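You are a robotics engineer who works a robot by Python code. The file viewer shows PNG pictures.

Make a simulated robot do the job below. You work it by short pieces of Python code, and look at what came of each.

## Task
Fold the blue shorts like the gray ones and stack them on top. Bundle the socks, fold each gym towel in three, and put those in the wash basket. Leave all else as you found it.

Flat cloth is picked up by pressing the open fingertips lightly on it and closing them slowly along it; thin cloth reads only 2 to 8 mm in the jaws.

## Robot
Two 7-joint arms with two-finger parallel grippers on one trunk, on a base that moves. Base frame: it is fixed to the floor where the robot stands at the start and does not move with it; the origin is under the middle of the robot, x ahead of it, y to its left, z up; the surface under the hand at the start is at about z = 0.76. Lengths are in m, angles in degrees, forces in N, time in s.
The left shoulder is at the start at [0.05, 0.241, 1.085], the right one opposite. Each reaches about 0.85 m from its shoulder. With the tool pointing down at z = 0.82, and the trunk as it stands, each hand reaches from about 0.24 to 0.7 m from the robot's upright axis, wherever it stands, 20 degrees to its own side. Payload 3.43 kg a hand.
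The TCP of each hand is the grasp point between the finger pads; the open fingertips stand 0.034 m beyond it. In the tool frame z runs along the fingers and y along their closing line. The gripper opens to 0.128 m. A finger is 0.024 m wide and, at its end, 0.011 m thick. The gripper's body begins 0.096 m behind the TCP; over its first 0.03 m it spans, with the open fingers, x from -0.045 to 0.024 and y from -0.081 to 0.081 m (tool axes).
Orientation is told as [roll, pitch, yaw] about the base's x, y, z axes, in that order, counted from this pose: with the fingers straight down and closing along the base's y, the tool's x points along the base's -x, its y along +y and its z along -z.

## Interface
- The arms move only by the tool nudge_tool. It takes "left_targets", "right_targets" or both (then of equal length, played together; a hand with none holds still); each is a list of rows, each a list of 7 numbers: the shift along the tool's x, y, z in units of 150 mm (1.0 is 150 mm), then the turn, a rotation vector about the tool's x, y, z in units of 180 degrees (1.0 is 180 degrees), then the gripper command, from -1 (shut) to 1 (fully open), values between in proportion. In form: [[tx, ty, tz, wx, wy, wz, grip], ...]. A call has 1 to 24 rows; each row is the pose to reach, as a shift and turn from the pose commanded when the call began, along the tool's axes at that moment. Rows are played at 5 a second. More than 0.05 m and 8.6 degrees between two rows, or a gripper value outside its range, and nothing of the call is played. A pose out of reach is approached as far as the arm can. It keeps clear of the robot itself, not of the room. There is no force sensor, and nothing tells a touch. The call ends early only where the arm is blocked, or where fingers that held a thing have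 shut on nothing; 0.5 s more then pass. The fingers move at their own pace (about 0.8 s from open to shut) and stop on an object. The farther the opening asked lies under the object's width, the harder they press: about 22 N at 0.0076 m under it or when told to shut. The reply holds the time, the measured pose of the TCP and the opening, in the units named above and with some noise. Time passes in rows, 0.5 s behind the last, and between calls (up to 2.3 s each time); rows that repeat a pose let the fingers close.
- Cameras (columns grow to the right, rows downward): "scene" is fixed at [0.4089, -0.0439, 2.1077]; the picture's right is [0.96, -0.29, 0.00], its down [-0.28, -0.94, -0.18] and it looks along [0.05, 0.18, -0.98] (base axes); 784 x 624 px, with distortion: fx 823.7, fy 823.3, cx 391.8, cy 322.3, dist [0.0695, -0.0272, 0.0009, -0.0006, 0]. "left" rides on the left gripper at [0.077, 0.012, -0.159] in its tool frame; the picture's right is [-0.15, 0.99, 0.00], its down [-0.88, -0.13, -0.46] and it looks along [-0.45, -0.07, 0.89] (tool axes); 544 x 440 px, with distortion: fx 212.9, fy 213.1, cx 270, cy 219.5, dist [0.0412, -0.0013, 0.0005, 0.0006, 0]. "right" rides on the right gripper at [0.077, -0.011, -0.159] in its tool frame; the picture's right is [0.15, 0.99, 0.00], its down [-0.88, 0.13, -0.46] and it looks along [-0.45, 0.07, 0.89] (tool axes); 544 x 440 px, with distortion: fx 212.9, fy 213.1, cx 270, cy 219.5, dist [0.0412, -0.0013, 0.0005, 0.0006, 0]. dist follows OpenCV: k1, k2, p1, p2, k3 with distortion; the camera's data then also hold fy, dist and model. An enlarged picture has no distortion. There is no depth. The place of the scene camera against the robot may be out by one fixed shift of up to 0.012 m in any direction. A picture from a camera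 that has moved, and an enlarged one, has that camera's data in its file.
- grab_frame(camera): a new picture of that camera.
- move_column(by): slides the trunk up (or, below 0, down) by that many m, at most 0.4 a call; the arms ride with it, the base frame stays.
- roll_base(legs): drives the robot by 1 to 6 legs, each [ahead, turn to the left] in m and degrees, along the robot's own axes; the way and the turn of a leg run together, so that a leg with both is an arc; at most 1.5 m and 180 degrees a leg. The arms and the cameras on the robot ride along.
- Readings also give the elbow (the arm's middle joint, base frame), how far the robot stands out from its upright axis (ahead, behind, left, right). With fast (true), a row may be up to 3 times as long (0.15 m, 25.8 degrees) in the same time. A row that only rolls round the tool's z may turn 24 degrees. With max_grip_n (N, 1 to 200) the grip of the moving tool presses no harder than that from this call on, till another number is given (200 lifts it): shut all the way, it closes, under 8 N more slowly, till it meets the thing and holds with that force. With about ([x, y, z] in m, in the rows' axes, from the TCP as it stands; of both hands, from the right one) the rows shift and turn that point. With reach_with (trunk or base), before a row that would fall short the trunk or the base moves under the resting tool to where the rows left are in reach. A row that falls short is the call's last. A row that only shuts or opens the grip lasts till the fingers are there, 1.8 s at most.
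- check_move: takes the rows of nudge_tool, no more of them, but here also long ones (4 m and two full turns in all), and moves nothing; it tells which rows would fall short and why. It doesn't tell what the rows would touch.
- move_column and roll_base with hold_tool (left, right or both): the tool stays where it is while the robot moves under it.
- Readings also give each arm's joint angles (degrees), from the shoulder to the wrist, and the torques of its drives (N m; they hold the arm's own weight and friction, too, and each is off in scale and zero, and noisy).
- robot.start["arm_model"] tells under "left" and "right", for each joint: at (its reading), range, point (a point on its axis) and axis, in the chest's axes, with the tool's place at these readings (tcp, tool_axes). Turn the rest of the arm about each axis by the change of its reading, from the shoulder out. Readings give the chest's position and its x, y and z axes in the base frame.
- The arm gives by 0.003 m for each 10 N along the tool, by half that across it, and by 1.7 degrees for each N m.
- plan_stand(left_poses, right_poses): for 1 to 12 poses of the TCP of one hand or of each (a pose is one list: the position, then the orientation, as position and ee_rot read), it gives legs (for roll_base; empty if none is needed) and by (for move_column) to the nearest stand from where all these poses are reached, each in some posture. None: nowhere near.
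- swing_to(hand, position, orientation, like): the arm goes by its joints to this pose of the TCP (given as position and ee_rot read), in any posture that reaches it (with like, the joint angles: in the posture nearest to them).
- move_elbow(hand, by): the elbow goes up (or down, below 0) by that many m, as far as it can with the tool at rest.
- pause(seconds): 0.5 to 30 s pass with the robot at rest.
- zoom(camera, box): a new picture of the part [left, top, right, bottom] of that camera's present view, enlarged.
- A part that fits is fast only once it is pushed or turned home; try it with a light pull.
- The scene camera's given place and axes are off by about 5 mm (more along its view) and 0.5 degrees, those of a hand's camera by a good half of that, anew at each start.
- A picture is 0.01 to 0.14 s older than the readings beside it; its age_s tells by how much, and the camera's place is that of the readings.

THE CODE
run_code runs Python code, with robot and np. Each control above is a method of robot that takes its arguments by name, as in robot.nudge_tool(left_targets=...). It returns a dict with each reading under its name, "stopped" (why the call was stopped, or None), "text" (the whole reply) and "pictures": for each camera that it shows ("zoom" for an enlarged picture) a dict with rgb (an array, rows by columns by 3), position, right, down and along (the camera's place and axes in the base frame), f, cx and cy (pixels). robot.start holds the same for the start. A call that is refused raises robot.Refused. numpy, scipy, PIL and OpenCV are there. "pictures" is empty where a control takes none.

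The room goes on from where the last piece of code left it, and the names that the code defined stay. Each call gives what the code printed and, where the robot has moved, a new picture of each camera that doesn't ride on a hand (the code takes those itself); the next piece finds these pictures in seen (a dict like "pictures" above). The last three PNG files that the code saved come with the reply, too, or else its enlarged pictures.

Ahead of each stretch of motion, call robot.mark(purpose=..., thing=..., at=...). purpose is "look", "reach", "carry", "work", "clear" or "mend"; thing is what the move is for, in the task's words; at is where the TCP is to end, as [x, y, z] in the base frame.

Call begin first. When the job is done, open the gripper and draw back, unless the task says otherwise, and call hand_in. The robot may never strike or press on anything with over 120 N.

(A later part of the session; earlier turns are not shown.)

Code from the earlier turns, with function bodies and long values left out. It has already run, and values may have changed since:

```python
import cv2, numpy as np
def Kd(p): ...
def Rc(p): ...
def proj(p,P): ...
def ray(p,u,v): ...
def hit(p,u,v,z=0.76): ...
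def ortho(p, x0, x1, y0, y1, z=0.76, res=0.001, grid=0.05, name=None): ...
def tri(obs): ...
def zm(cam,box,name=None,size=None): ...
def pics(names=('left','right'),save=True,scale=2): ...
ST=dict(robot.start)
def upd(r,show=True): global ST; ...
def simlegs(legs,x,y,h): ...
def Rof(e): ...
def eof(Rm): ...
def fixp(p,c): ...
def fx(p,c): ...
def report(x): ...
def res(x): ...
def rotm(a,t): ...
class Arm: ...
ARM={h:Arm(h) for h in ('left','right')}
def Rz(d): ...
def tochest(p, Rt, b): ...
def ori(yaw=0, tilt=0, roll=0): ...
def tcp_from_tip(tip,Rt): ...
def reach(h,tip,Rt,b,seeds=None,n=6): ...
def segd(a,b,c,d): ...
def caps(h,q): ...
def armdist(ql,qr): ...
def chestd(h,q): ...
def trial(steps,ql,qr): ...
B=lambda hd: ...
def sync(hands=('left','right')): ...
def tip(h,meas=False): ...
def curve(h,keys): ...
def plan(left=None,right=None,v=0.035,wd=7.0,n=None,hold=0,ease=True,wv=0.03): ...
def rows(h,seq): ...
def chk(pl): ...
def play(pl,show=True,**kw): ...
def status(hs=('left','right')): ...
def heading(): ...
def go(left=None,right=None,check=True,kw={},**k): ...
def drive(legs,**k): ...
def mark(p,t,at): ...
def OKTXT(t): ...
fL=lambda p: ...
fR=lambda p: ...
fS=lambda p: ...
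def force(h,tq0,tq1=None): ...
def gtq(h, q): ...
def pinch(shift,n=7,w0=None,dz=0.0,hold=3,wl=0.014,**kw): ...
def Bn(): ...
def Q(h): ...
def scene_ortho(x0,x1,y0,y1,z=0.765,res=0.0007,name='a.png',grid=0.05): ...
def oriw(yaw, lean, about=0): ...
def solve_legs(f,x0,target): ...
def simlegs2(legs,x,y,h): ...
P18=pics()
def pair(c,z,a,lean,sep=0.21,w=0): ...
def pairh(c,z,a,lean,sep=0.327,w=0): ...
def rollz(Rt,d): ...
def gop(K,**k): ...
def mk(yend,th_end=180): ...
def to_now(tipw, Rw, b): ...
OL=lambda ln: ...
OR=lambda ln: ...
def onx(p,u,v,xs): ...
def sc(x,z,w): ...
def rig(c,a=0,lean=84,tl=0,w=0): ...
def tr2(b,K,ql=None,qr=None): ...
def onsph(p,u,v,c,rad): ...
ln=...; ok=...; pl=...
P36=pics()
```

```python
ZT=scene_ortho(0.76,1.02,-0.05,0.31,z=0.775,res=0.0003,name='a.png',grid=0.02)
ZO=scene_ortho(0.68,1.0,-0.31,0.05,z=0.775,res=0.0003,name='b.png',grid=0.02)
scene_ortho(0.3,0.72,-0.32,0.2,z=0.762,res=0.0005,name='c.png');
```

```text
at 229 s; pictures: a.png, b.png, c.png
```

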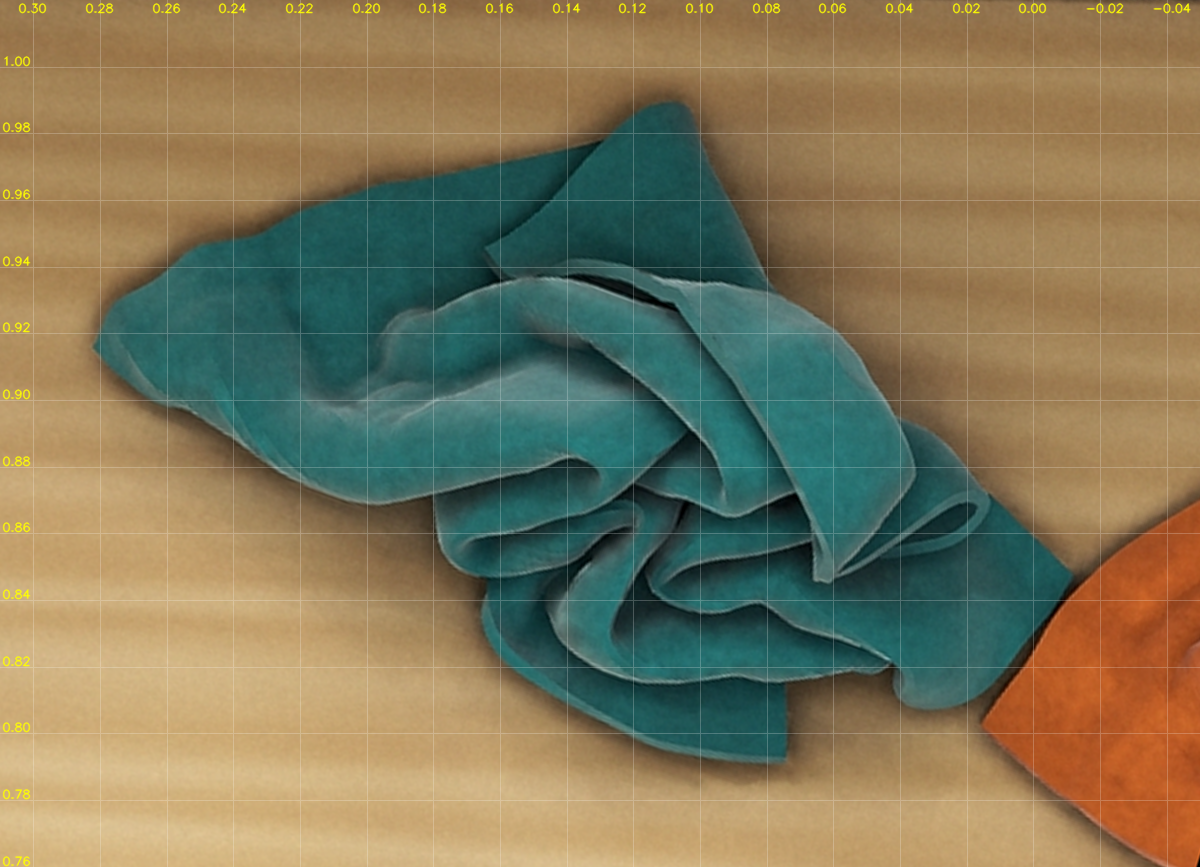

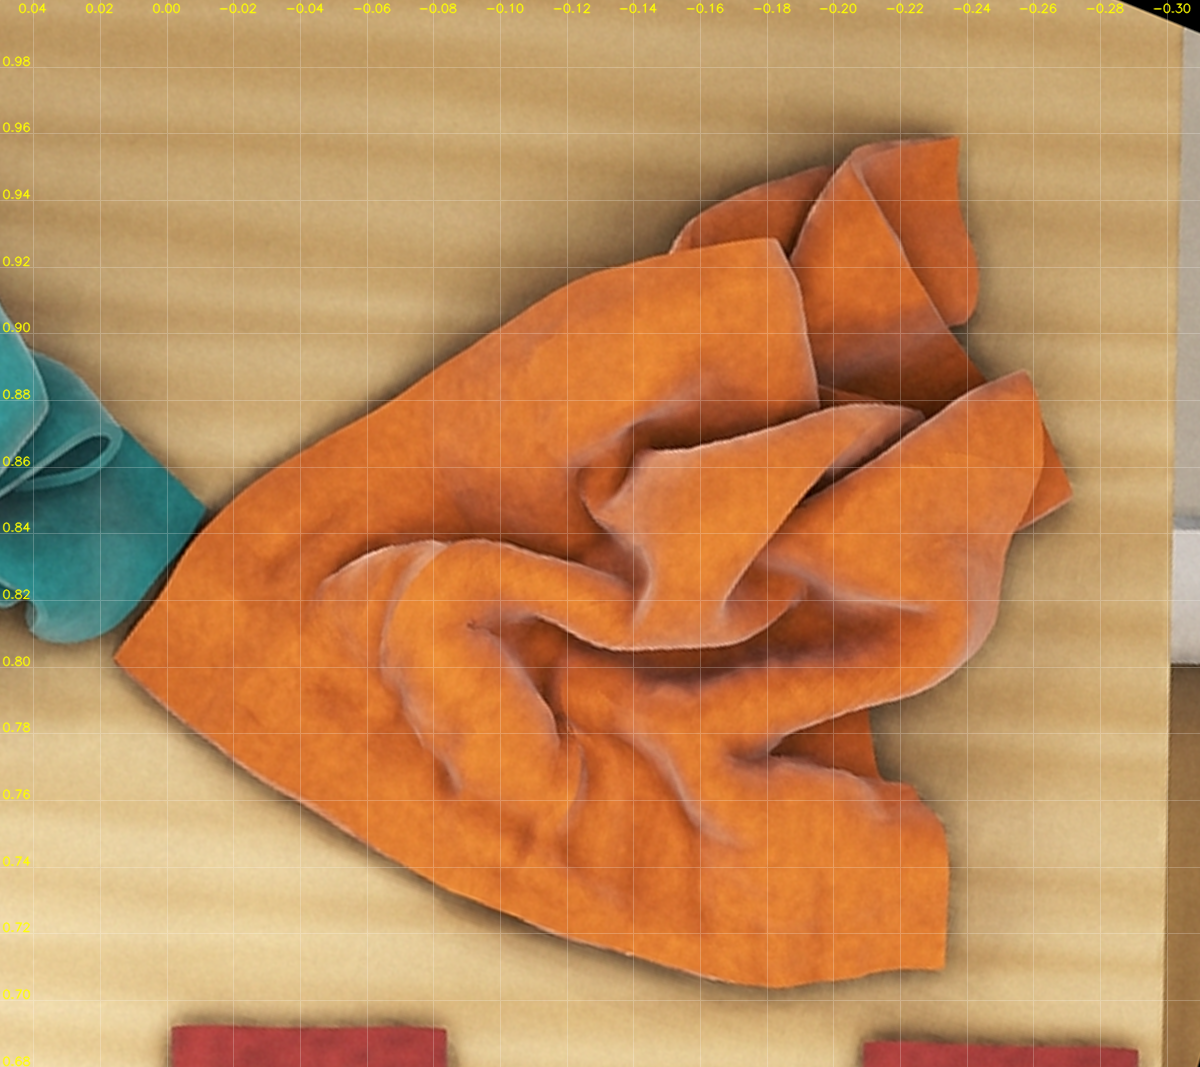

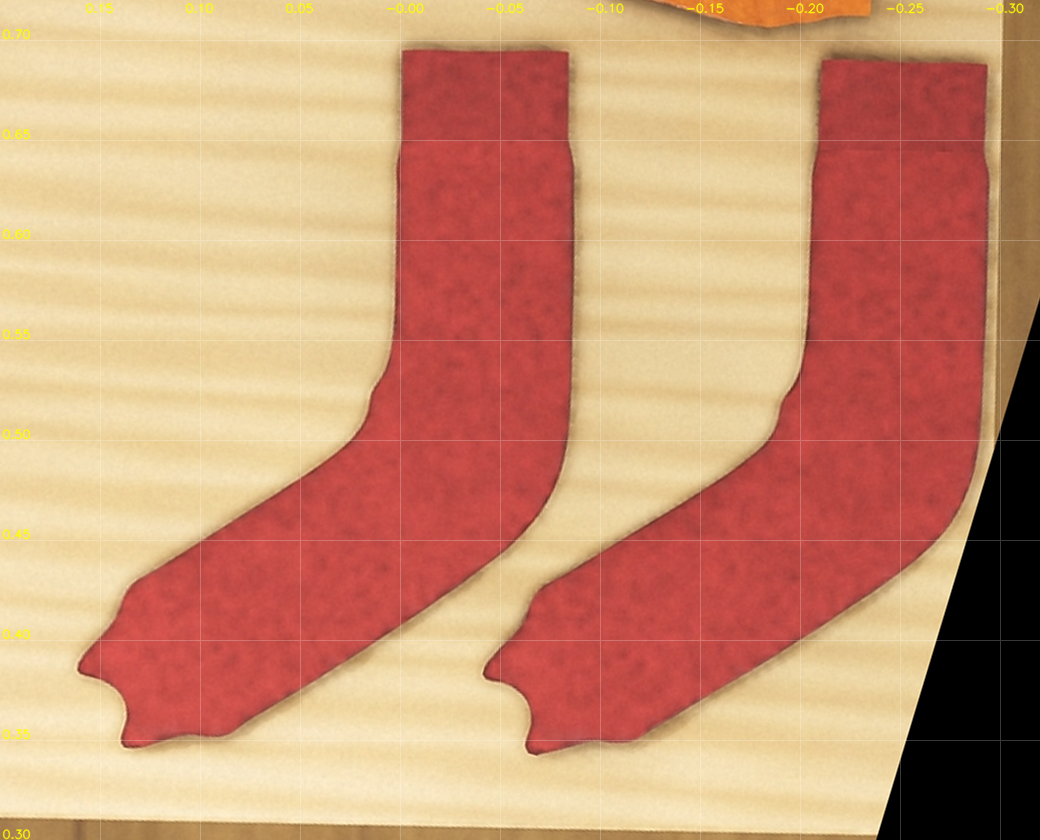

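```python
status()
```

```text
left tip [0.55   1.1066 0.9892] err mm [-0.8 -0.5  0.6] rot [5.3, -11.6, -92.1] w 0.0595 q [82, 42, -72, 100, 92, -92, -48] tq [13.86, -0.11, 5.24, -0.07, 0.2, 0.3, -0.07]
right tip [0.5488 0.9918 0.9913] err mm [-0.4 -1.1 -0. ] rot [-5.4, -11.6, 92.2] w 0.0606 q [111, 14, -107, 97, 104, -65, 2] tq [13.73, 0.77, 6.29, -2.03, 0.09, 0.13, -0.02]
t 228.8 chest [0.1174, 0.8533, 1.2126] hd 13.5
at 229 s; pictures: none, as the robot has not moved
```

```python
S=pics(('scene',))
Z=scene_ortho(0.28,1.04,-0.34,0.42,z=0.763,res=0.0008,name='a.png')
```

```text
at 229 s; pictures: scene.png, a.png
```

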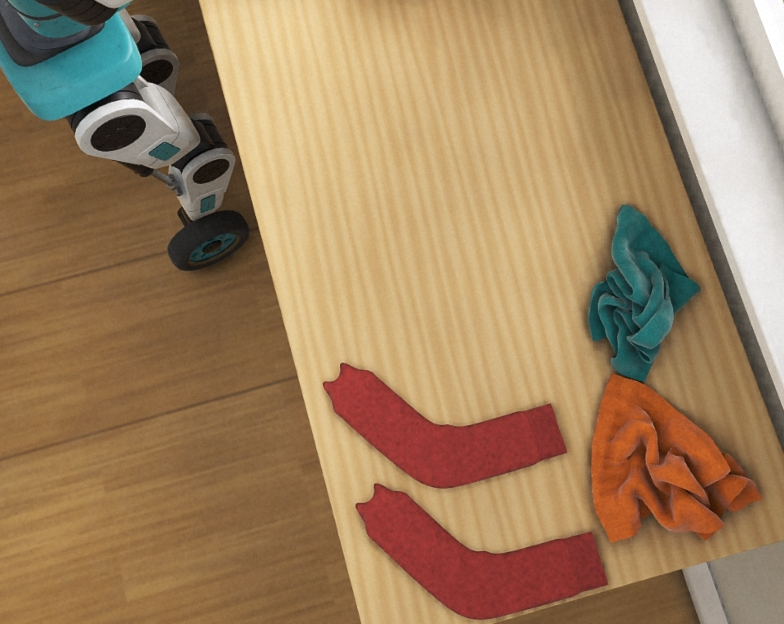

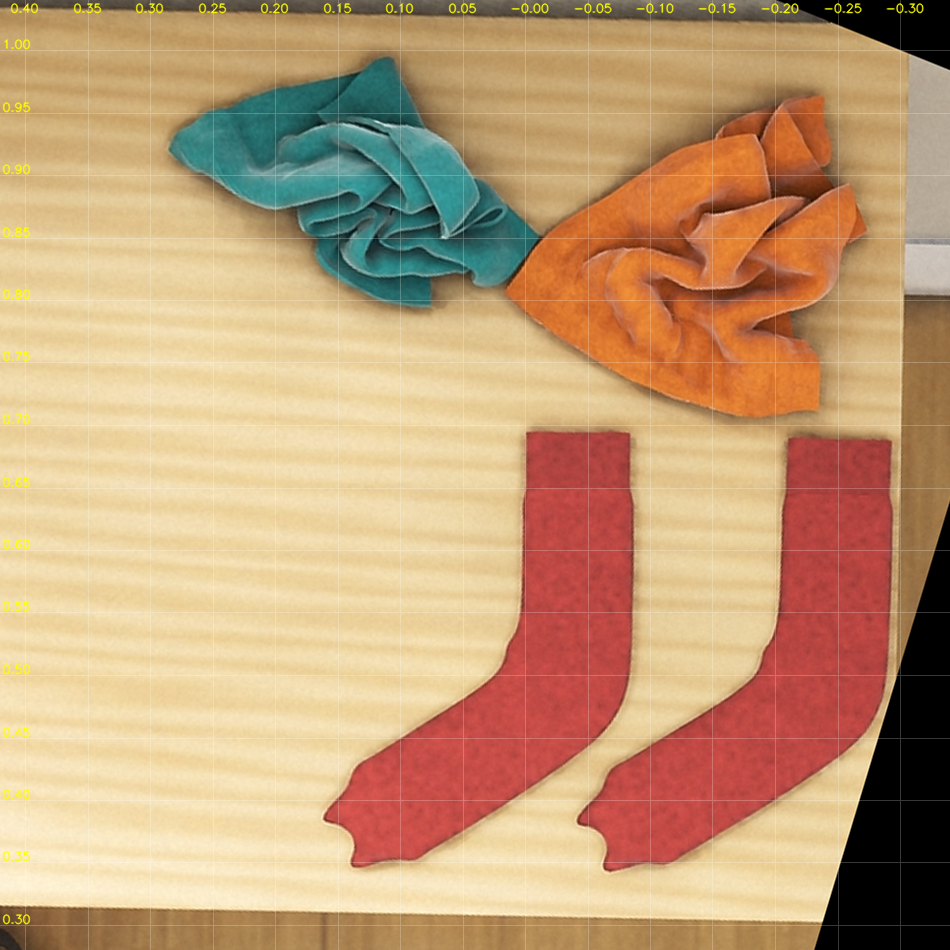

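```python
print(ARM['left'].rng.round(0).tolist()); print(ARM['right'].rng.round(0).tolist())
print({k:v for k,v in ST.items() if 'stand' in k or 'out' in k})
T2=np.array([0.378,-0.078]);C2=np.array([0.665,-0.251]);sh=np.array([0.004,0.203]);nn=np.array([-0.502,-0.865])
def P3(p,z): return np.array([p[0],p[1],z])
ql0=np.array(ST['left_joint angles']);qr0=np.array(ST['right_joint angles'])
for b in [(0.04,-0.13,10,1.213),(0.04,-0.13,10,1.085),(0.07,-0.15,15,1.16),(0.06,-0.10,5,1.16)]:
    print(b)
    RL=ori(32,0);RR=oriw(90,12,0)
    st=[(b,(P3(T2,.9),ori(-30)),(P3(C2,.9),RR)),(b,(P3(T2,.86),RL),(P3(C2,.86),RR)),(b,(P3(T2,.76),RL),(P3(C2,.76),RR)),(b,(P3(T2+sh+.123*nn,.9),RL),(P3(C2+sh+.123*nn,.9),RR)),(b,(P3(T2+sh,.76),RL),(P3(C2+sh,.76),RR))]
    trial(st,ql0,qr0)
```

```text
[[-66.0, 170.0], [-23.0, 147.0], [-147.0, 147.0], [2.0, 144.0], [-164.0, 164.0], [-115.0, 115.0], [-172.0, 172.0]]
[[-66.0, 170.0], [-23.0, 147.0], [-147.0, 147.0], [2.0, 144.0], [-164.0, 164.0], [-115.0, 115.0], [-172.0, 172.0]]
{'stands out': [0.54, 0.28, 0.5, 0.36], "right joints allow a turn about the tool's z of": [200.0, -170.0], "left joints allow a turn about the tool's z of": [120.0, -220.0]}
(0.04, -0.13, 10, 1.213)
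hd 10 L [ 0.38 -0.08  0.9 ] [  72   13  -81  109   75 -100   54] 0.0 R [ 0.66 -0.25  0.9 ] [ 103   32 -120   80   95  -63  -34] 0.0 (np.float64(0.173), 'bar', 'bar') (np.float64(0.115), 'cam') (np.float64(0.243), 'fore') span 0.335
hd 10 L [ 0.38 -0.08  0.86] [  61   12  -77  108   64 -104  112] 0.0 R [ 0.66 -0.25  0.86] [  99   31 -122   78   93  -59  -33] 0.0 (np.float64(0.127), 'bar', 'bar') (np.float64(0.103), 'cam') (np.float64(0.243), 'fore') span 0.335
hd 10 L [ 0.38 -0.08  0.76] [ 54  13 -85 100  54 -92 107] 0.0 R [ 0.66 -0.25  0.76] [  87   27 -124   69   89  -49  -33] 0.0 (np.float64(0.127), 'bar', 'bar') (np.float64(0.103), 'cam') (np.float64(0.233), 'fore') span 0.335
hd 10 L [0.32 0.02 0.9 ] [  63   32  -73  130   73 -106  115] 0.0 R [ 0.61 -0.15  0.9 ] [ 104   22 -119   87   93  -64  -16] 0.0 (np.float64(0.127), 'bar', 'bar') (np.float64(0.062), 'cam') (np.float64(0.218), 'fore') span 0.335
hd 10 L [0.38 0.12 0.76] [ 53  46 -80 110  60 -83  86] 0.0 R [ 0.67 -0.05  0.76] [  76  -10 -116   26   96  -60  -40] 0.0 (np.float64(0.127), 'bar', 'bar') (np.float64(0.142), 'cam') (np.float64(0.156), 'fore') span 0.335
(0.04, -0.13, 10, 1.085)
hd 10 L [ 0.38 -0.08  0.9 ] [ 97  13 -81 108 100 -98  56] 0.0 R [ 0.66 -0.25  0.9 ] [ 114   34 -114   79  102  -77  -38] 0.0 (np.float64(0.173), 'bar', 'bar') (np.float64(0.115), 'cam') (np.float64(0.237), 'fore') span 0.335
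hd 10 L [ 0.38 -0.08  0.86] [ 96  13 -87 109  97 -92 118] 0.0 R [ 0.66 -0.25  0.86] [ 110   34 -115   81   99  -73  -36] 0.0 (np.float64(0.127), 'bar', 'bar') (np.float64(0.103), 'cam') (np.float64(0.241), 'fore') span 0.335
hd 10 L [ 0.38 -0.08  0.76] [ 86  13 -97 109  84 -84 118] 0.0 R [ 0.66 -0.25  0.76] [ 101   33 -119   80   93  -62  -33] 0.0 (np.float64(0.127), 'bar', 'bar') (np.float64(0.103), 'cam') (np.float64(0.245), 'fore') span 0.335
hd 10 L [0.32 0.02 0.9 ] [100  34 -82 128 105 -96 118] 0.0 R [ 0.61 -0.15  0.9 ] [ 115   24 -112   86  102  -77  -22] 0.0 (np.float64(0.127), 'bar', 'bar') (np.float64(0.062), 'cam') (np.float64(0.208), 'fore') span 0.335
hd 10 L [0.38 0.12 0.76] [ 86  50 -96 120  83 -83  93] 0.0 R [ 0.67 -0.05  0.76] [  93   -2 -114   46   99  -68  -32] 0.0 (np.float64(0.127), 'bar', 'bar') (np.float64(0.142), 'cam') (np.float64(0.179), 'fore') span 0.335
(0.07, -0.15, 15, 1.16)
hd 15 L [ 0.38 -0.08  0.9 ] [ 83  12 -82 114  86 -99  56] 0.0 R [ 0.66 -0.25  0.9 ] [ 112   41 -121   94   95  -68  -25] 0.0 (np.float64(0.173), 'bar', 'bar') (np.float64(0.094), 'cam') (np.float64(0.247), 'fore') span 0.335
hd 15 L [ 0.38 -0.08  0.86] [  75   12  -82  114   78 -100  117] 0.0 R [ 0.66 -0.25  0.86] [ 108   41 -122   94   91  -64  -23] 0.0 (np.float64(0.127), 'bar', 'bar') (np.float64(0.075), 'cam') (np.float64(0.249), 'fore') span 0.335
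hd 15 L [ 0.38 -0.08  0.76] [ 67  13 -92 109  66 -90 113] 0.0 R [ 0.66 -0.25  0.76] [  97   37 -126   89   84  -54  -20] 0.0 (np.float64(0.127), 'bar', 'bar') (np.float64(0.075), 'cam') (np.float64(0.251), 'fore') span 0.335
hd 15 L [0.32 0.02 0.9 ] [  79   33  -77  134   88 -101  117] 0.0 R [ 0.61 -0.15  0.9 ] [ 111   29 -117   98   94  -69   -8] 0.0 (np.float64(0.127), 'bar', 'bar') (np.float64(0.044), 'cam') (np.float64(0.213), 'fore') span 0.335
hd 15 L [0.38 0.12 0.76] [ 67  48 -89 117  69 -83  87] 0.0 R [ 0.67 -0.05  0.76] [  89    3 -118   57   93  -61  -19] 0.0 (np.float64(0.127), 'bar', 'bar') (np.float64(0.131), 'cam') (np.float64(0.188), 'fore') span 0.335
(0.06, -0.1, 5, 1.16)
hd 5 L [ 0.38 -0.08  0.9 ] [  82   12  -81  114   86 -100   66] 0.0 R [ 0.66 -0.25  0.9 ] [ 108   32 -117   82   98  -68  -37] 0.0 (np.float64(0.173), 'bar', 'bar') (np.float64(0.088), 'cam') (np.float64(0.238), 'fore') span 0.335
hd 5 L [ 0.38 -0.08  0.86] [  75   13  -82  114   78 -100  126] 0.0 R [ 0.66 -0.25  0.86] [ 104   31 -118   82   95  -64  -36] 0.0 (np.float64(0.127), 'bar', 'bar') (np.float64(0.082), 'cam') (np.float64(0.24), 'fore') span 0.335
hd 5 L [ 0.38 -0.08  0.76] [ 66  14 -92 109  66 -90 123] 0.0 R [ 0.66 -0.25  0.76] [  93   28 -122   76   89  -54  -34] 0.0 (np.float64(0.127), 'bar', 'bar') (np.float64(0.082), 'cam') (np.float64(0.237), 'fore') span 0.335
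hd 5 L [0.32 0.02 0.9 ] [  79   31  -77  136   88 -102  131] 0.0 R [ 0.61 -0.15  0.9 ] [ 109   22 -115   91   96  -68  -19] 0.0 (np.float64(0.127), 'bar', 'bar') (np.float64(0.033), 'cam') (np.float64(0.21), 'fore') span 0.335
hd 5 L [0.38 0.12 0.76] [ 66  52 -90 124  67 -83 100] 0.0 R [ 0.67 -0.05  0.76] [  86   -5 -117   46   95  -62  -32] 0.0 (np.float64(0.127), 'bar', 'bar') (np.float64(0.104), 'cam') (np.float64(0.173), 'fore') span 0.335
at 229 s; pictures: none, as the robot has not moved
```

```python
Sx=fS(S['scene']); b=Bn()
for u,v,z in [(212,246,0.1),(170,255,0.1),(249,228,0.1)]:
    p=hit(Sx,u,v,z); print(p.round(3),(Rz(-b[2])@(p-[b[0],b[1],0])).round(3))
bS=(0.02,-0.11,12,1.10)
RL=ori(-148,0);RR=oriw(90,20,10)
st=[(bS,(P3(T2,.86),RL),(P3(C2,.86),RR)),(bS,(P3(T2,.76),RL),(P3(C2,.76),RR)),(bS,(P3(T2+sh+.123*nn,.9),RL),(P3(C2+sh+.123*nn,.9),RR)),(bS,(P3(T2+sh,.76),RL),(P3(C2+sh,.76),RR)),
 (bS,((0.49,-0.03,.77),RL),((.6,-.28,.9),RR)),(bS,((0.43,0.05,.77),RL),((.6,-.28,.9),RR)),(bS,((0.59,-0.04,.78),ori(-90)),((.6,-.28,.9),RR)),(bS,((0.69,-0.04,.78),oriw(-90,20,-10)),((.6,-.28,.9),RR))]
trial(st,ql0,qr0)
legs=solve_legs(lambda x:[[-0.16,x[0]],[x[1],0],[0,x[2]]],[75,-0.85,-75],[0.02,-0.11,12]); print(legs, simlegs2(legs[:1],*b[:3]))
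```

```text
[0.145 0.64  0.1  ] [-0.023 -0.214  0.1  ]
[0.039 0.647 0.1  ] [-0.124 -0.182  0.1  ]
[0.246 0.659 0.1  ] [ 0.08  -0.219  0.1  ]
hd 12 L [ 0.38 -0.08  0.86] [ 87   6 -82 101  89 -98 -65] 0.0 R [ 0.66 -0.25  0.86] [ 112   44 -120   90   91  -62  -33] 0.0 (np.float64(0.127), 'bar', 'bar') (np.float64(0.152), 'bar') (np.float64(0.257), 'fore') span 0.335
hd 12 L [ 0.38 -0.08  0.76] [ 78   7 -91 100  78 -89 -67] 0.0 R [ 0.66 -0.25  0.76] [ 101   41 -123   88   83  -51  -28] 0.0 (np.float64(0.127), 'bar', 'bar') (np.float64(0.152), 'bar') (np.float64(0.261), 'fore') span 0.335
hd 12 L [0.32 0.02 0.9 ] [  91   26  -77  122   98 -101  -63] 0.0 R [ 0.61 -0.15  0.9 ] [ 116   33 -116   97   93  -68  -16] 0.0 (np.float64(0.127), 'bar', 'bar') (np.float64(0.116), 'bar') (np.float64(0.218), 'fore') span 0.335
hd 12 L [0.38 0.12 0.76] [ 78  42 -89 113  79 -87 -88] 0.0 R [ 0.67 -0.05  0.76] [  95    9 -118   63   89  -57  -20] 0.0 (np.float64(0.127), 'bar', 'bar') (np.float64(0.194), 'fore') (np.float64(0.199), 'fore') span 0.335
hd 12 L [ 0.49 -0.03  0.77] [ 81   6 -88  77  81 -89 -90] 0.0 R [ 0.6  -0.28  0.9 ] [ 119   56 -117  107   89  -71  -28] 0.0 (np.float64(0.145), 'bar', 'fing') (np.float64(0.19), 'fore') (np.float64(0.246), 'fore') span 0.302
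hd 12 L [0.43 0.05 0.77] [ 80  25 -88 100  80 -89 -86] 0.0 R [ 0.6  -0.28  0.9 ] [ 119   56 -117  107   89  -71  -28] 0.0 (np.float64(0.223), 'bar', 'bar') (np.float64(0.202), 'fore') (np.float64(0.246), 'fore') span 0.393
hd 12 L [ 0.59 -0.04  0.78] [ 83 -14 -86  30  81 -87 -58] 0.0 R [ 0.6  -0.28  0.9 ] [ 119   56 -117  107   89  -71  -28] 0.0 (np.float64(0.159), 'fore', 'bar') (np.float64(0.158), 'fore') (np.float64(0.246), 'fore') span 0.269
hd 12 L [ 0.69 -0.04  0.78] [ 82 -16 -87  23  76 -66 -61] 0.0 R [ 0.6  -0.28  0.9 ] [ 119   56 -117  107   89  -71  -28] 0.0 (np.float64(0.174), 'bar', 'fing') (np.float64(0.155), 'fore') (np.float64(0.246), 'fore') span 0.283
[[-0.16, 76.15], [-0.847, 0.0], [0.0, -77.65]] [2.51204961e-02 7.36976544e-01 8.96500000e+01]
at 229 s; pictures: none, as the robot has not moved
```

```python
mark('reach','socks',[0.378,-0.078,0.80])
r=drive(legs)
if not r['stopped']:
    r=upd(robot.move_column(by=-0.10),False); sync(); status()
P=pics()
```

```text
stopped None
left tip [0.4588 0.1362 0.9888] err mm [0. 0. 0.] rot [5.3, -11.6, -94.2] w 0.0595 q [82, 42, -72, 100, 92, -92, -49] tq [13.21, 0.98, 5.52, 0.54, 0.18, 0.48, -0.04]
right tip [0.4545 0.0209 0.9909] err mm [0. 0. 0.] rot [-5.4, -11.6, 90.7] w 0.0606 q [111, 14, -107, 97, 104, -65, 2] tq [13.84, 0.94, 6.55, -2.16, 0.0, 0.01, 0.14]
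t 240.0 chest [0.0202, -0.106, 1.2126] hd 11.9
left tip [0.459  0.1361 0.8893] err mm [0. 0. 0.] rot [5.3, -11.6, -94.2] w 0.0595 q [82, 42, -72, 100, 92, -92, -49] tq [13.14, 0.43, 5.15, 0.46, 0.02, 0.42, -0.03]
right tip [0.4548 0.0208 0.8923] err mm [0. 0. 0.] rot [-5.4, -11.7, 90.7] w 0.0606 q [111, 14, -107, 97, 104, -65, 2] tq [13.38, 1.01, 6.56, -1.46, -0.16, 0.15, 0.16]
t 241.8 chest [0.0202, -0.1062, 1.1131] hd 11.9
at 242 s; pictures: scene, left.png, right.png
```

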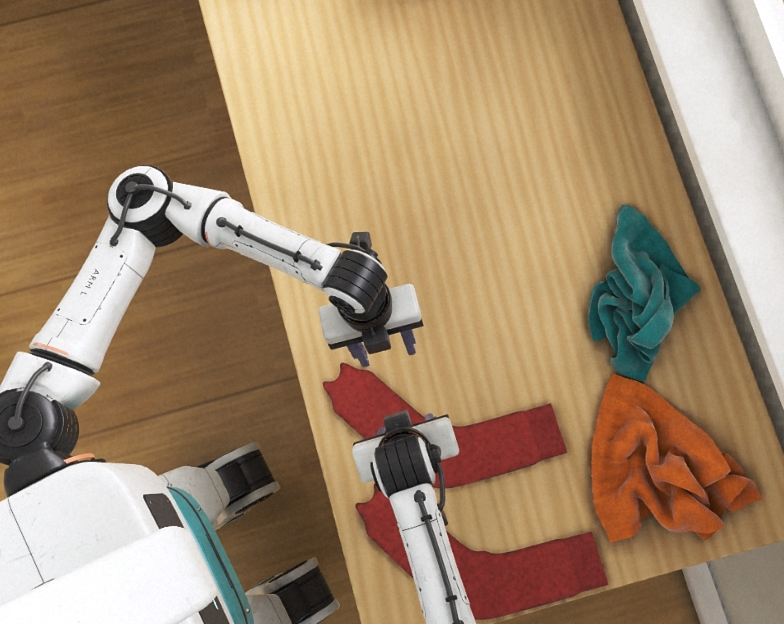

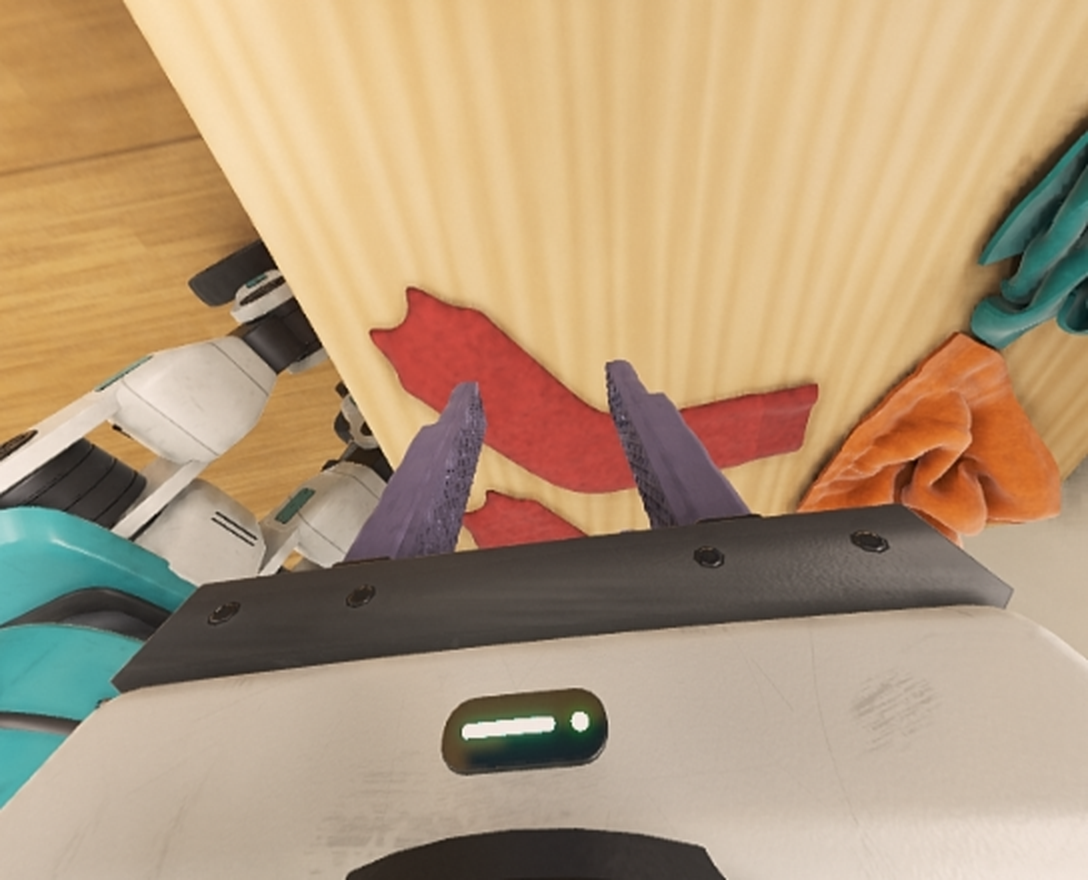

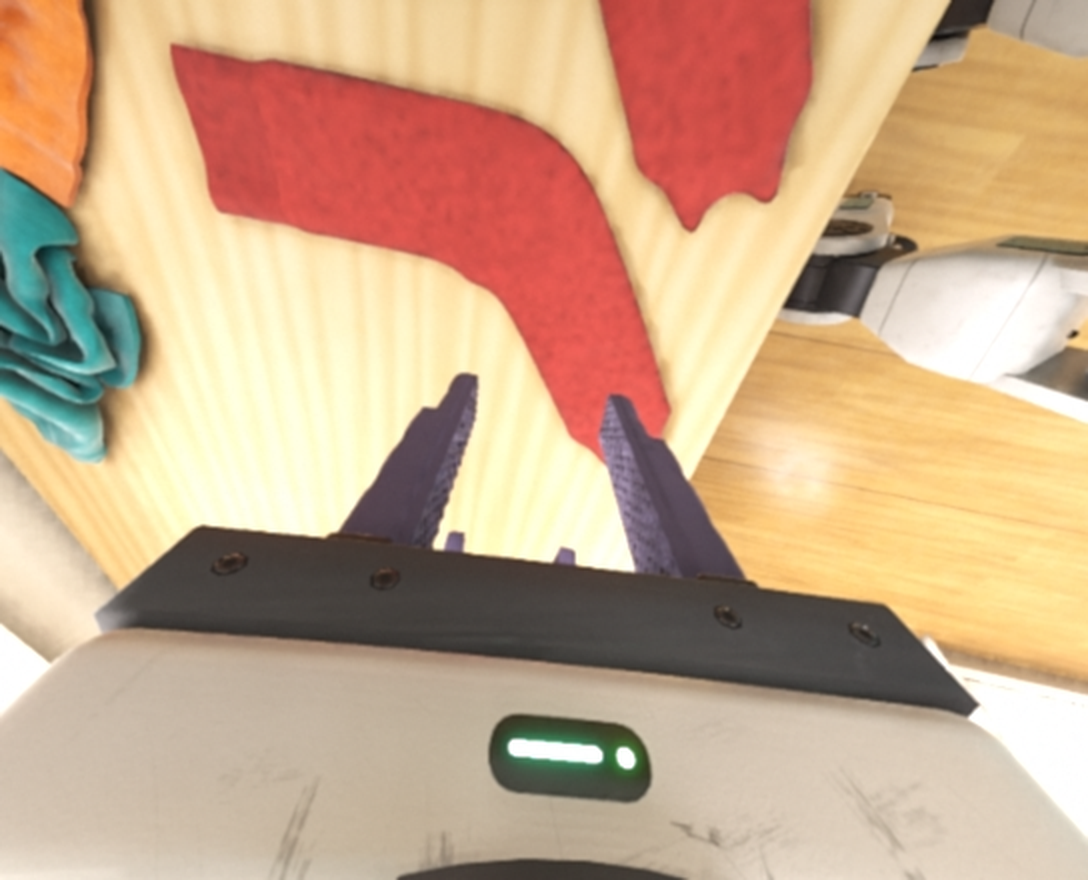

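```python
zl=zm('left',(350,160,430,240),'a.png'); zr=zm('right',(300,60,420,140),'b.png')
ortho(fR(P['right']),0.30,0.80,-0.2,0.25,z=0.762,res=0.0006,name='c.png')
```

```text
at 242 s; pictures: a.png, b.png, c.png
```

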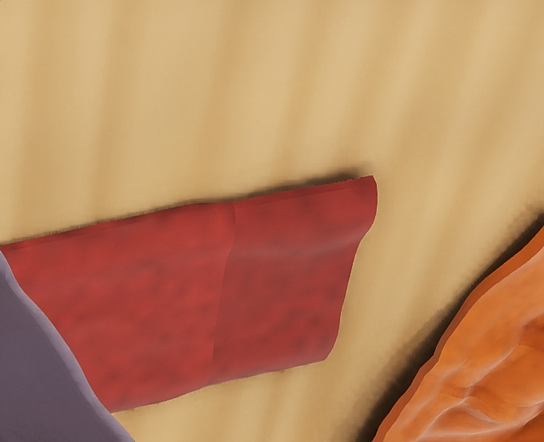

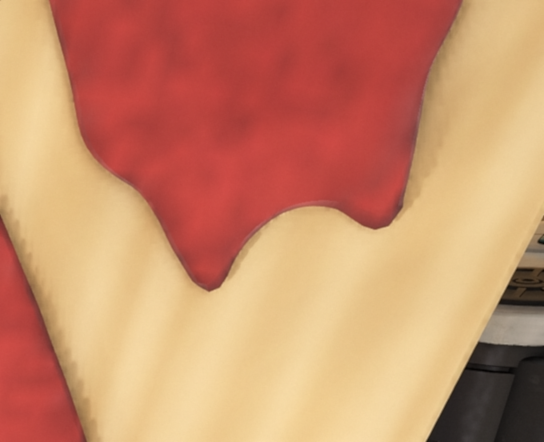

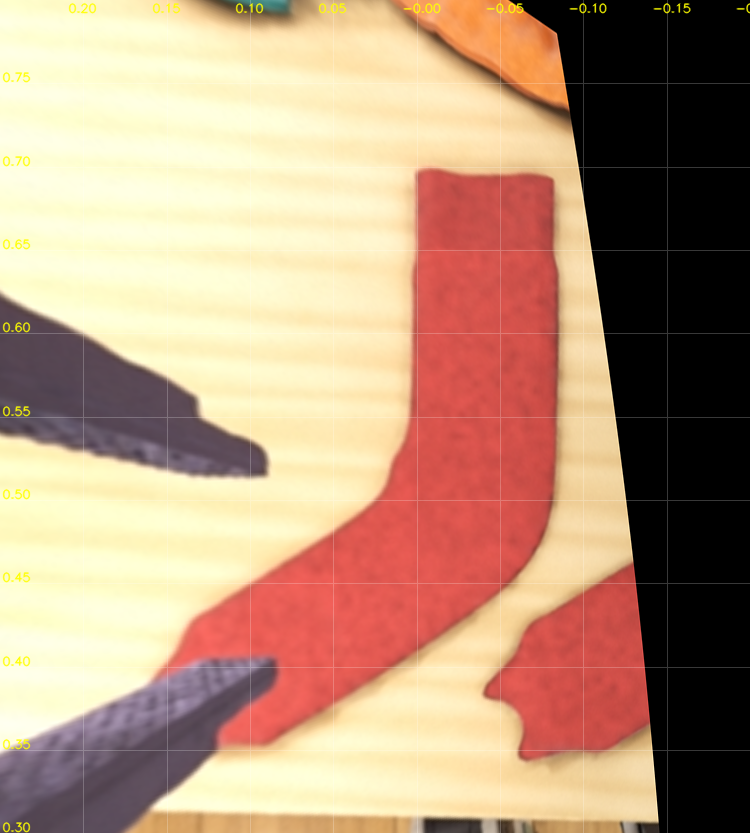

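```python
aF=np.array([-0.53,0.848])
RLt=ori(-148,0);RRc=ori(90,0)
mark('reach','socks',[0.385,-0.090,0.793])
gop([(((0.395,-0.06,0.83),ori(-142,0),0.045),((0.635,-0.225,0.83),RRc,0.045)),
     (((0.385,-0.090,0.778),RLt,0.04),((0.659,-0.251,0.778),RRc,0.04)),
     (((0.385,-0.090,0.7595),RLt,0.04),((0.659,-0.251,0.7595),RRc,0.04))],v=0.035)
P=pics()
```

```text
left tip [ 0.3848 -0.0913  0.7621] err mm [-0.2 -1.3  2.6] rot [0.3, 0.3, -147.9] w 0.0374 q [77, 4, -92, 96, 76, -89, -67] tq [10.72, -1.61, 2.95, 1.22, 0.09, 0.25, 0.02]
right tip [ 0.6601 -0.251   0.7623] err mm [1.1 0.  2.8] rot [-0.2, 0.1, 90.1] w 0.0391 q [92, 30, -113, 58, 104, -72, -53] tq [12.96, -0.3, 3.69, 0.36, 0.27, 0.1, 0.09]
t 245.2 chest [0.0192, -0.1061, 1.1127] hd 11.9
at 245 s; pictures: scene, left.png, right.png
```

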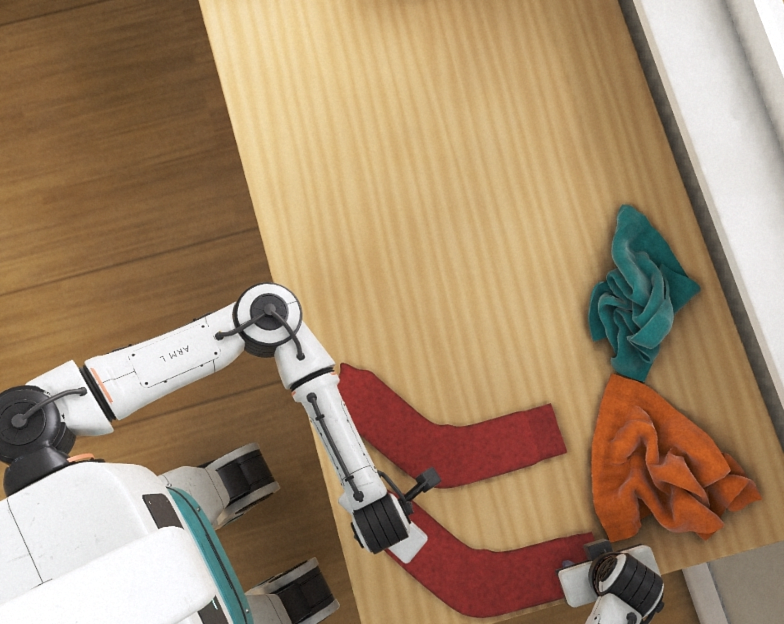

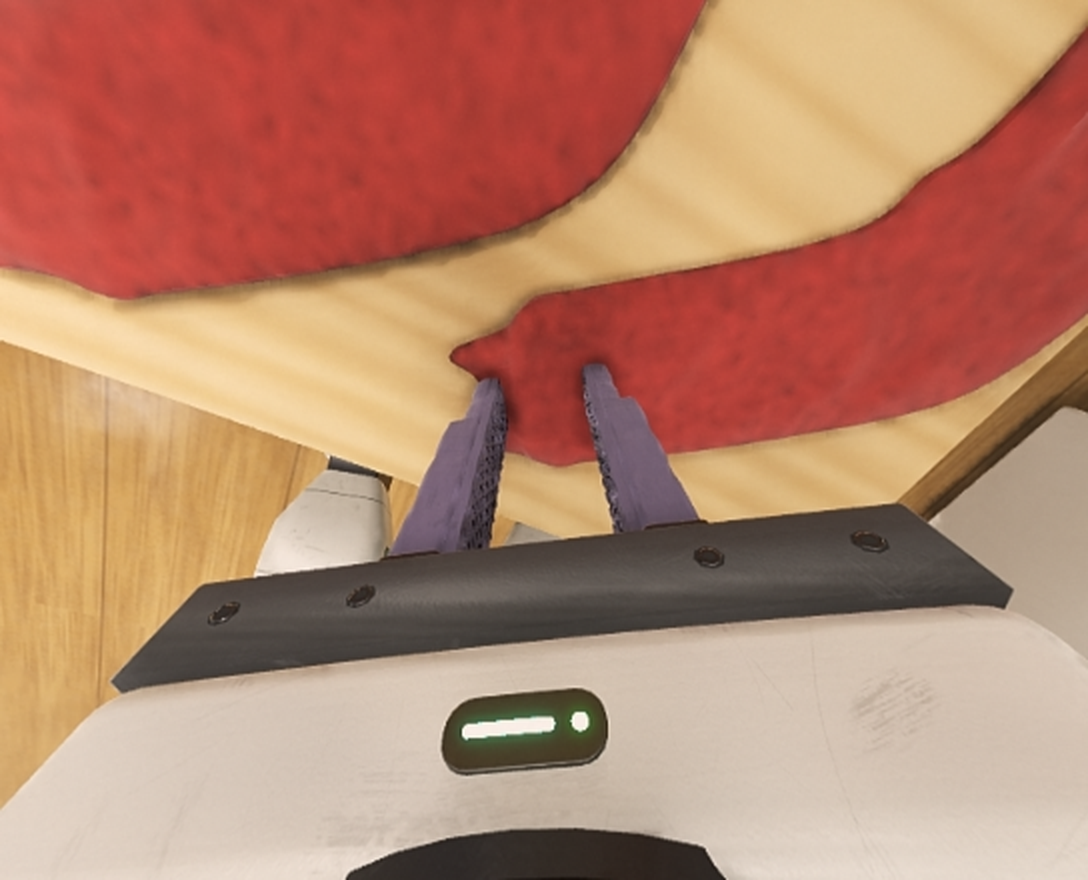

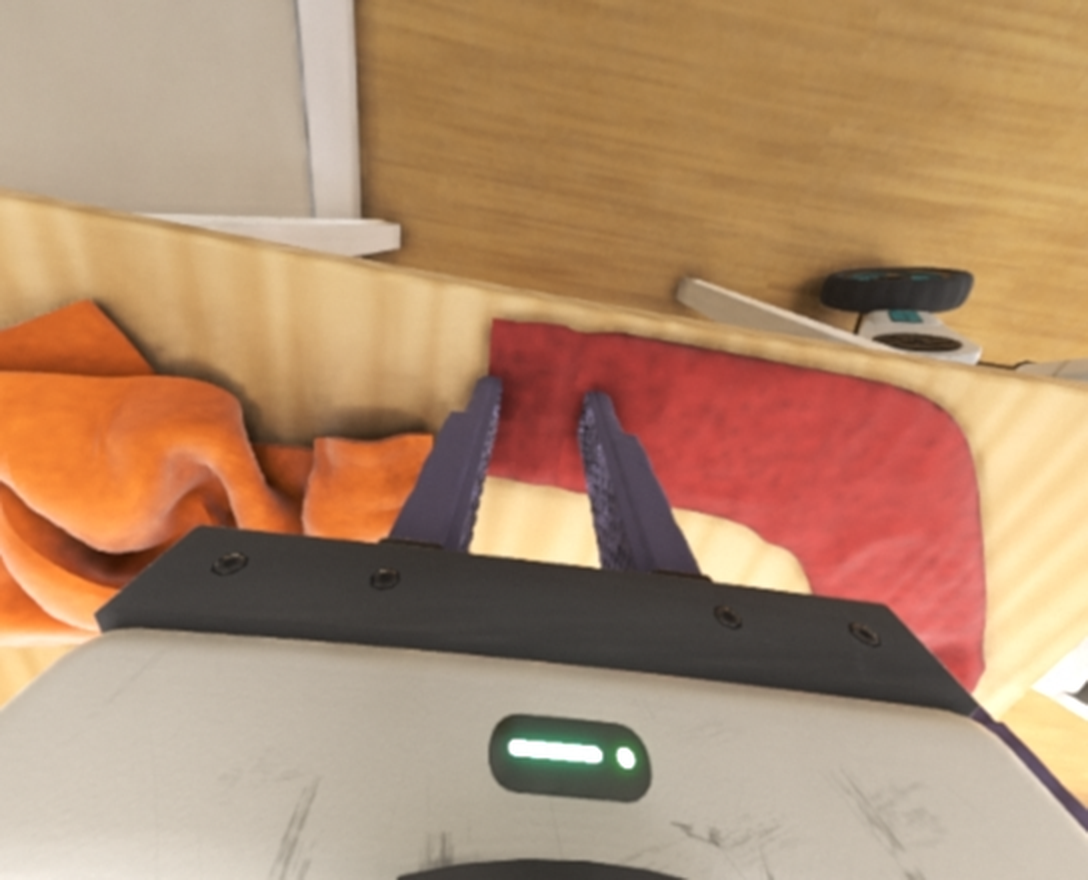

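```python
pinch({'left':[*(-0.019*aF),0],'right':[-0.019,0,0]},n=6,hold=3,max_grip_n=14)
P=pics()
```

```text
left tip [ 0.3942 -0.1065  0.7622] err mm [-0.9 -0.4  2.7] rot [0.2, 0.3, -148.0] w 0.0036 q [77, 0, -91, 91, 76, -89, -69] tq [10.25, -1.51, 3.36, 0.75, 0.1, 0.59, -0.01]
right tip [ 0.6413 -0.2504  0.7623] err mm [1.3 0.6 2.8] rot [-0.5, 0.0, 90.2] w 0.0037 q [95, 33, -116, 66, 104, -70, -48] tq [11.69, -0.29, 4.0, -0.24, 0.36, -0.32, 0.08]
t 247.9 chest [0.0194, -0.1059, 1.1129] hd 11.9
at 248 s; pictures: scene, left.png, right.png
```

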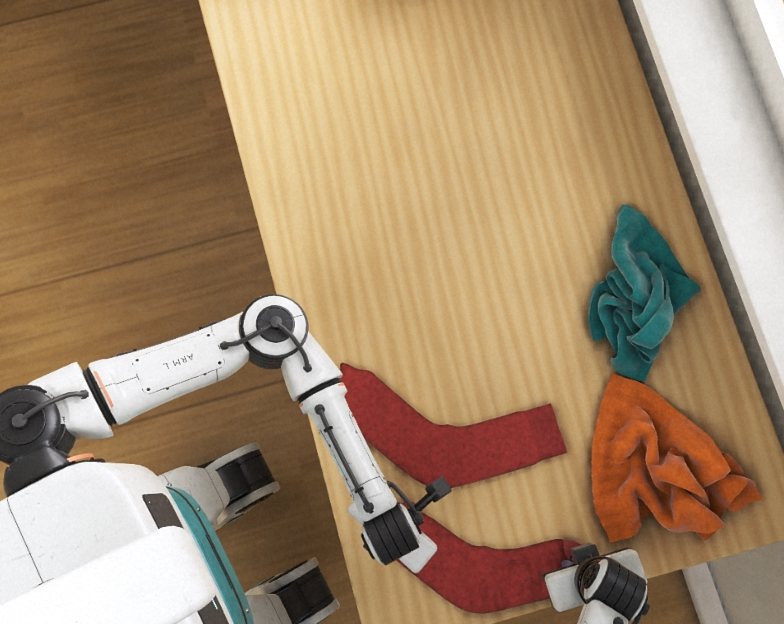

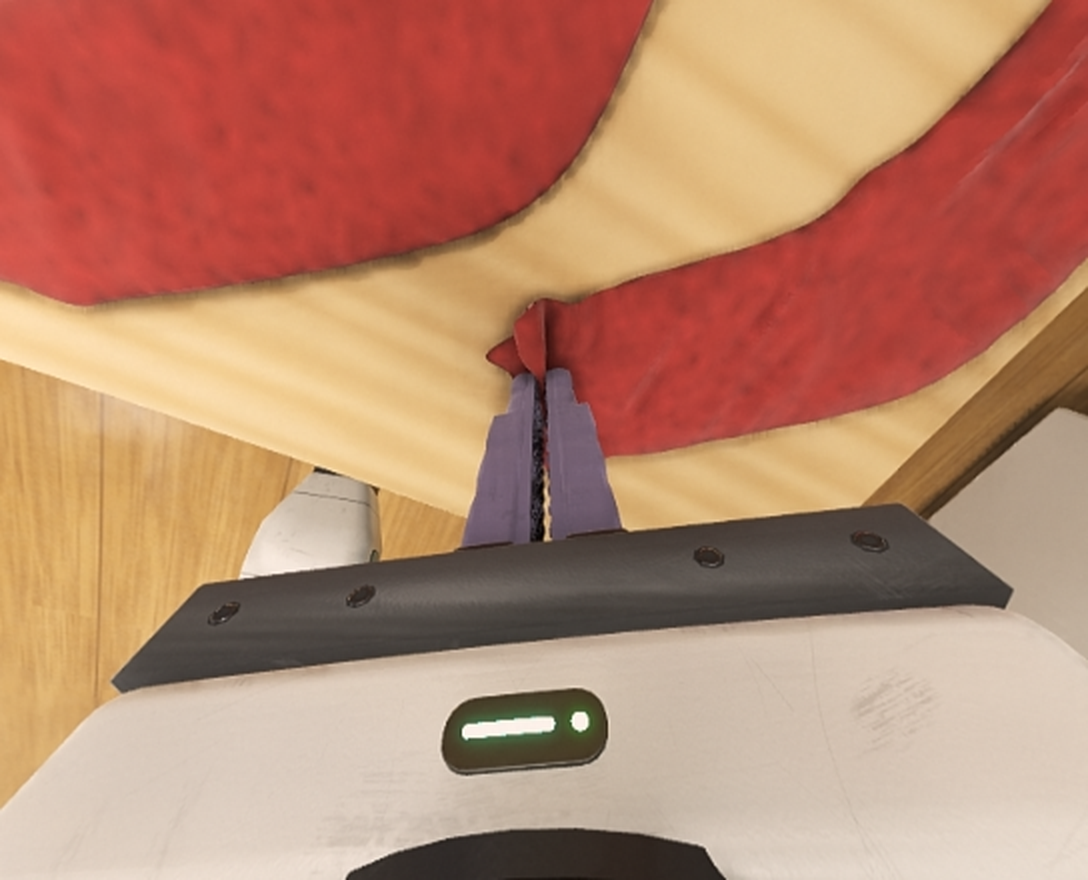

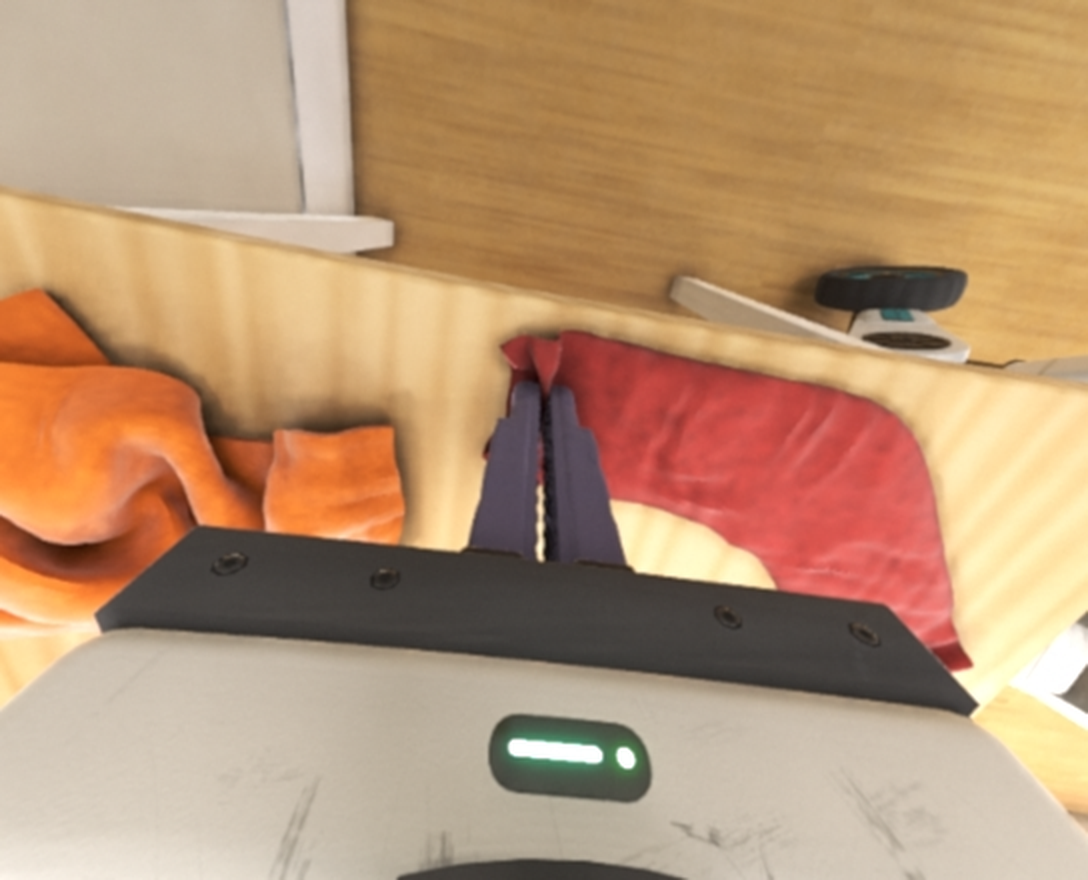

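```python
GT=tip('left')[:2].copy();GC=tip('right')[:2].copy(); u=(GC-GT)/np.linalg.norm(GC-GT); nn=np.array([u[1],-u[0]]); print(u,nn)
GT=GT+0.004*u;GC=GC-0.004*u
def sk(d,z,ln): return (P3(GT+d,z),oriw(-148,ln*0.6,59),0),(P3(GC+d,z),oriw(90,ln,70),0)
d1=sh+0.106*nn
mark('carry','socks',[*(GC+sh),0.80])
gop([sk(d1*0.05,0.79,3),sk(d1*0.45,0.865,14),sk(d1,0.888,20)],v=0.025)
P=pics()
```

```text
[ 0.86068536 -0.50913722] [-0.50913722 -0.86068536]
left tip [0.3487 0.0035 0.888 ] err mm [ 0.2 -0.2  0. ] rot [-5.6, 10.5, -148.5] w 0.0036 q [97, 14, -89, 116, 92, -100, -58] tq [11.68, -0.19, 5.08, -0.74, -0.1, -0.12, -0.03]
right tip [ 0.5866 -0.1372  0.8861] err mm [ 0.   0.  -1.9] rot [-7.0, -18.6, 91.2] w 0.0037 q [106, 42, -108, 93, 106, -63, -31] tq [13.72, -0.9, 7.0, -1.18, 0.07, 0.35, 0.02]
t 251.0 chest [0.0203, -0.1062, 1.1128] hd 11.9
at 251 s; pictures: scene, left.png, right.png
```

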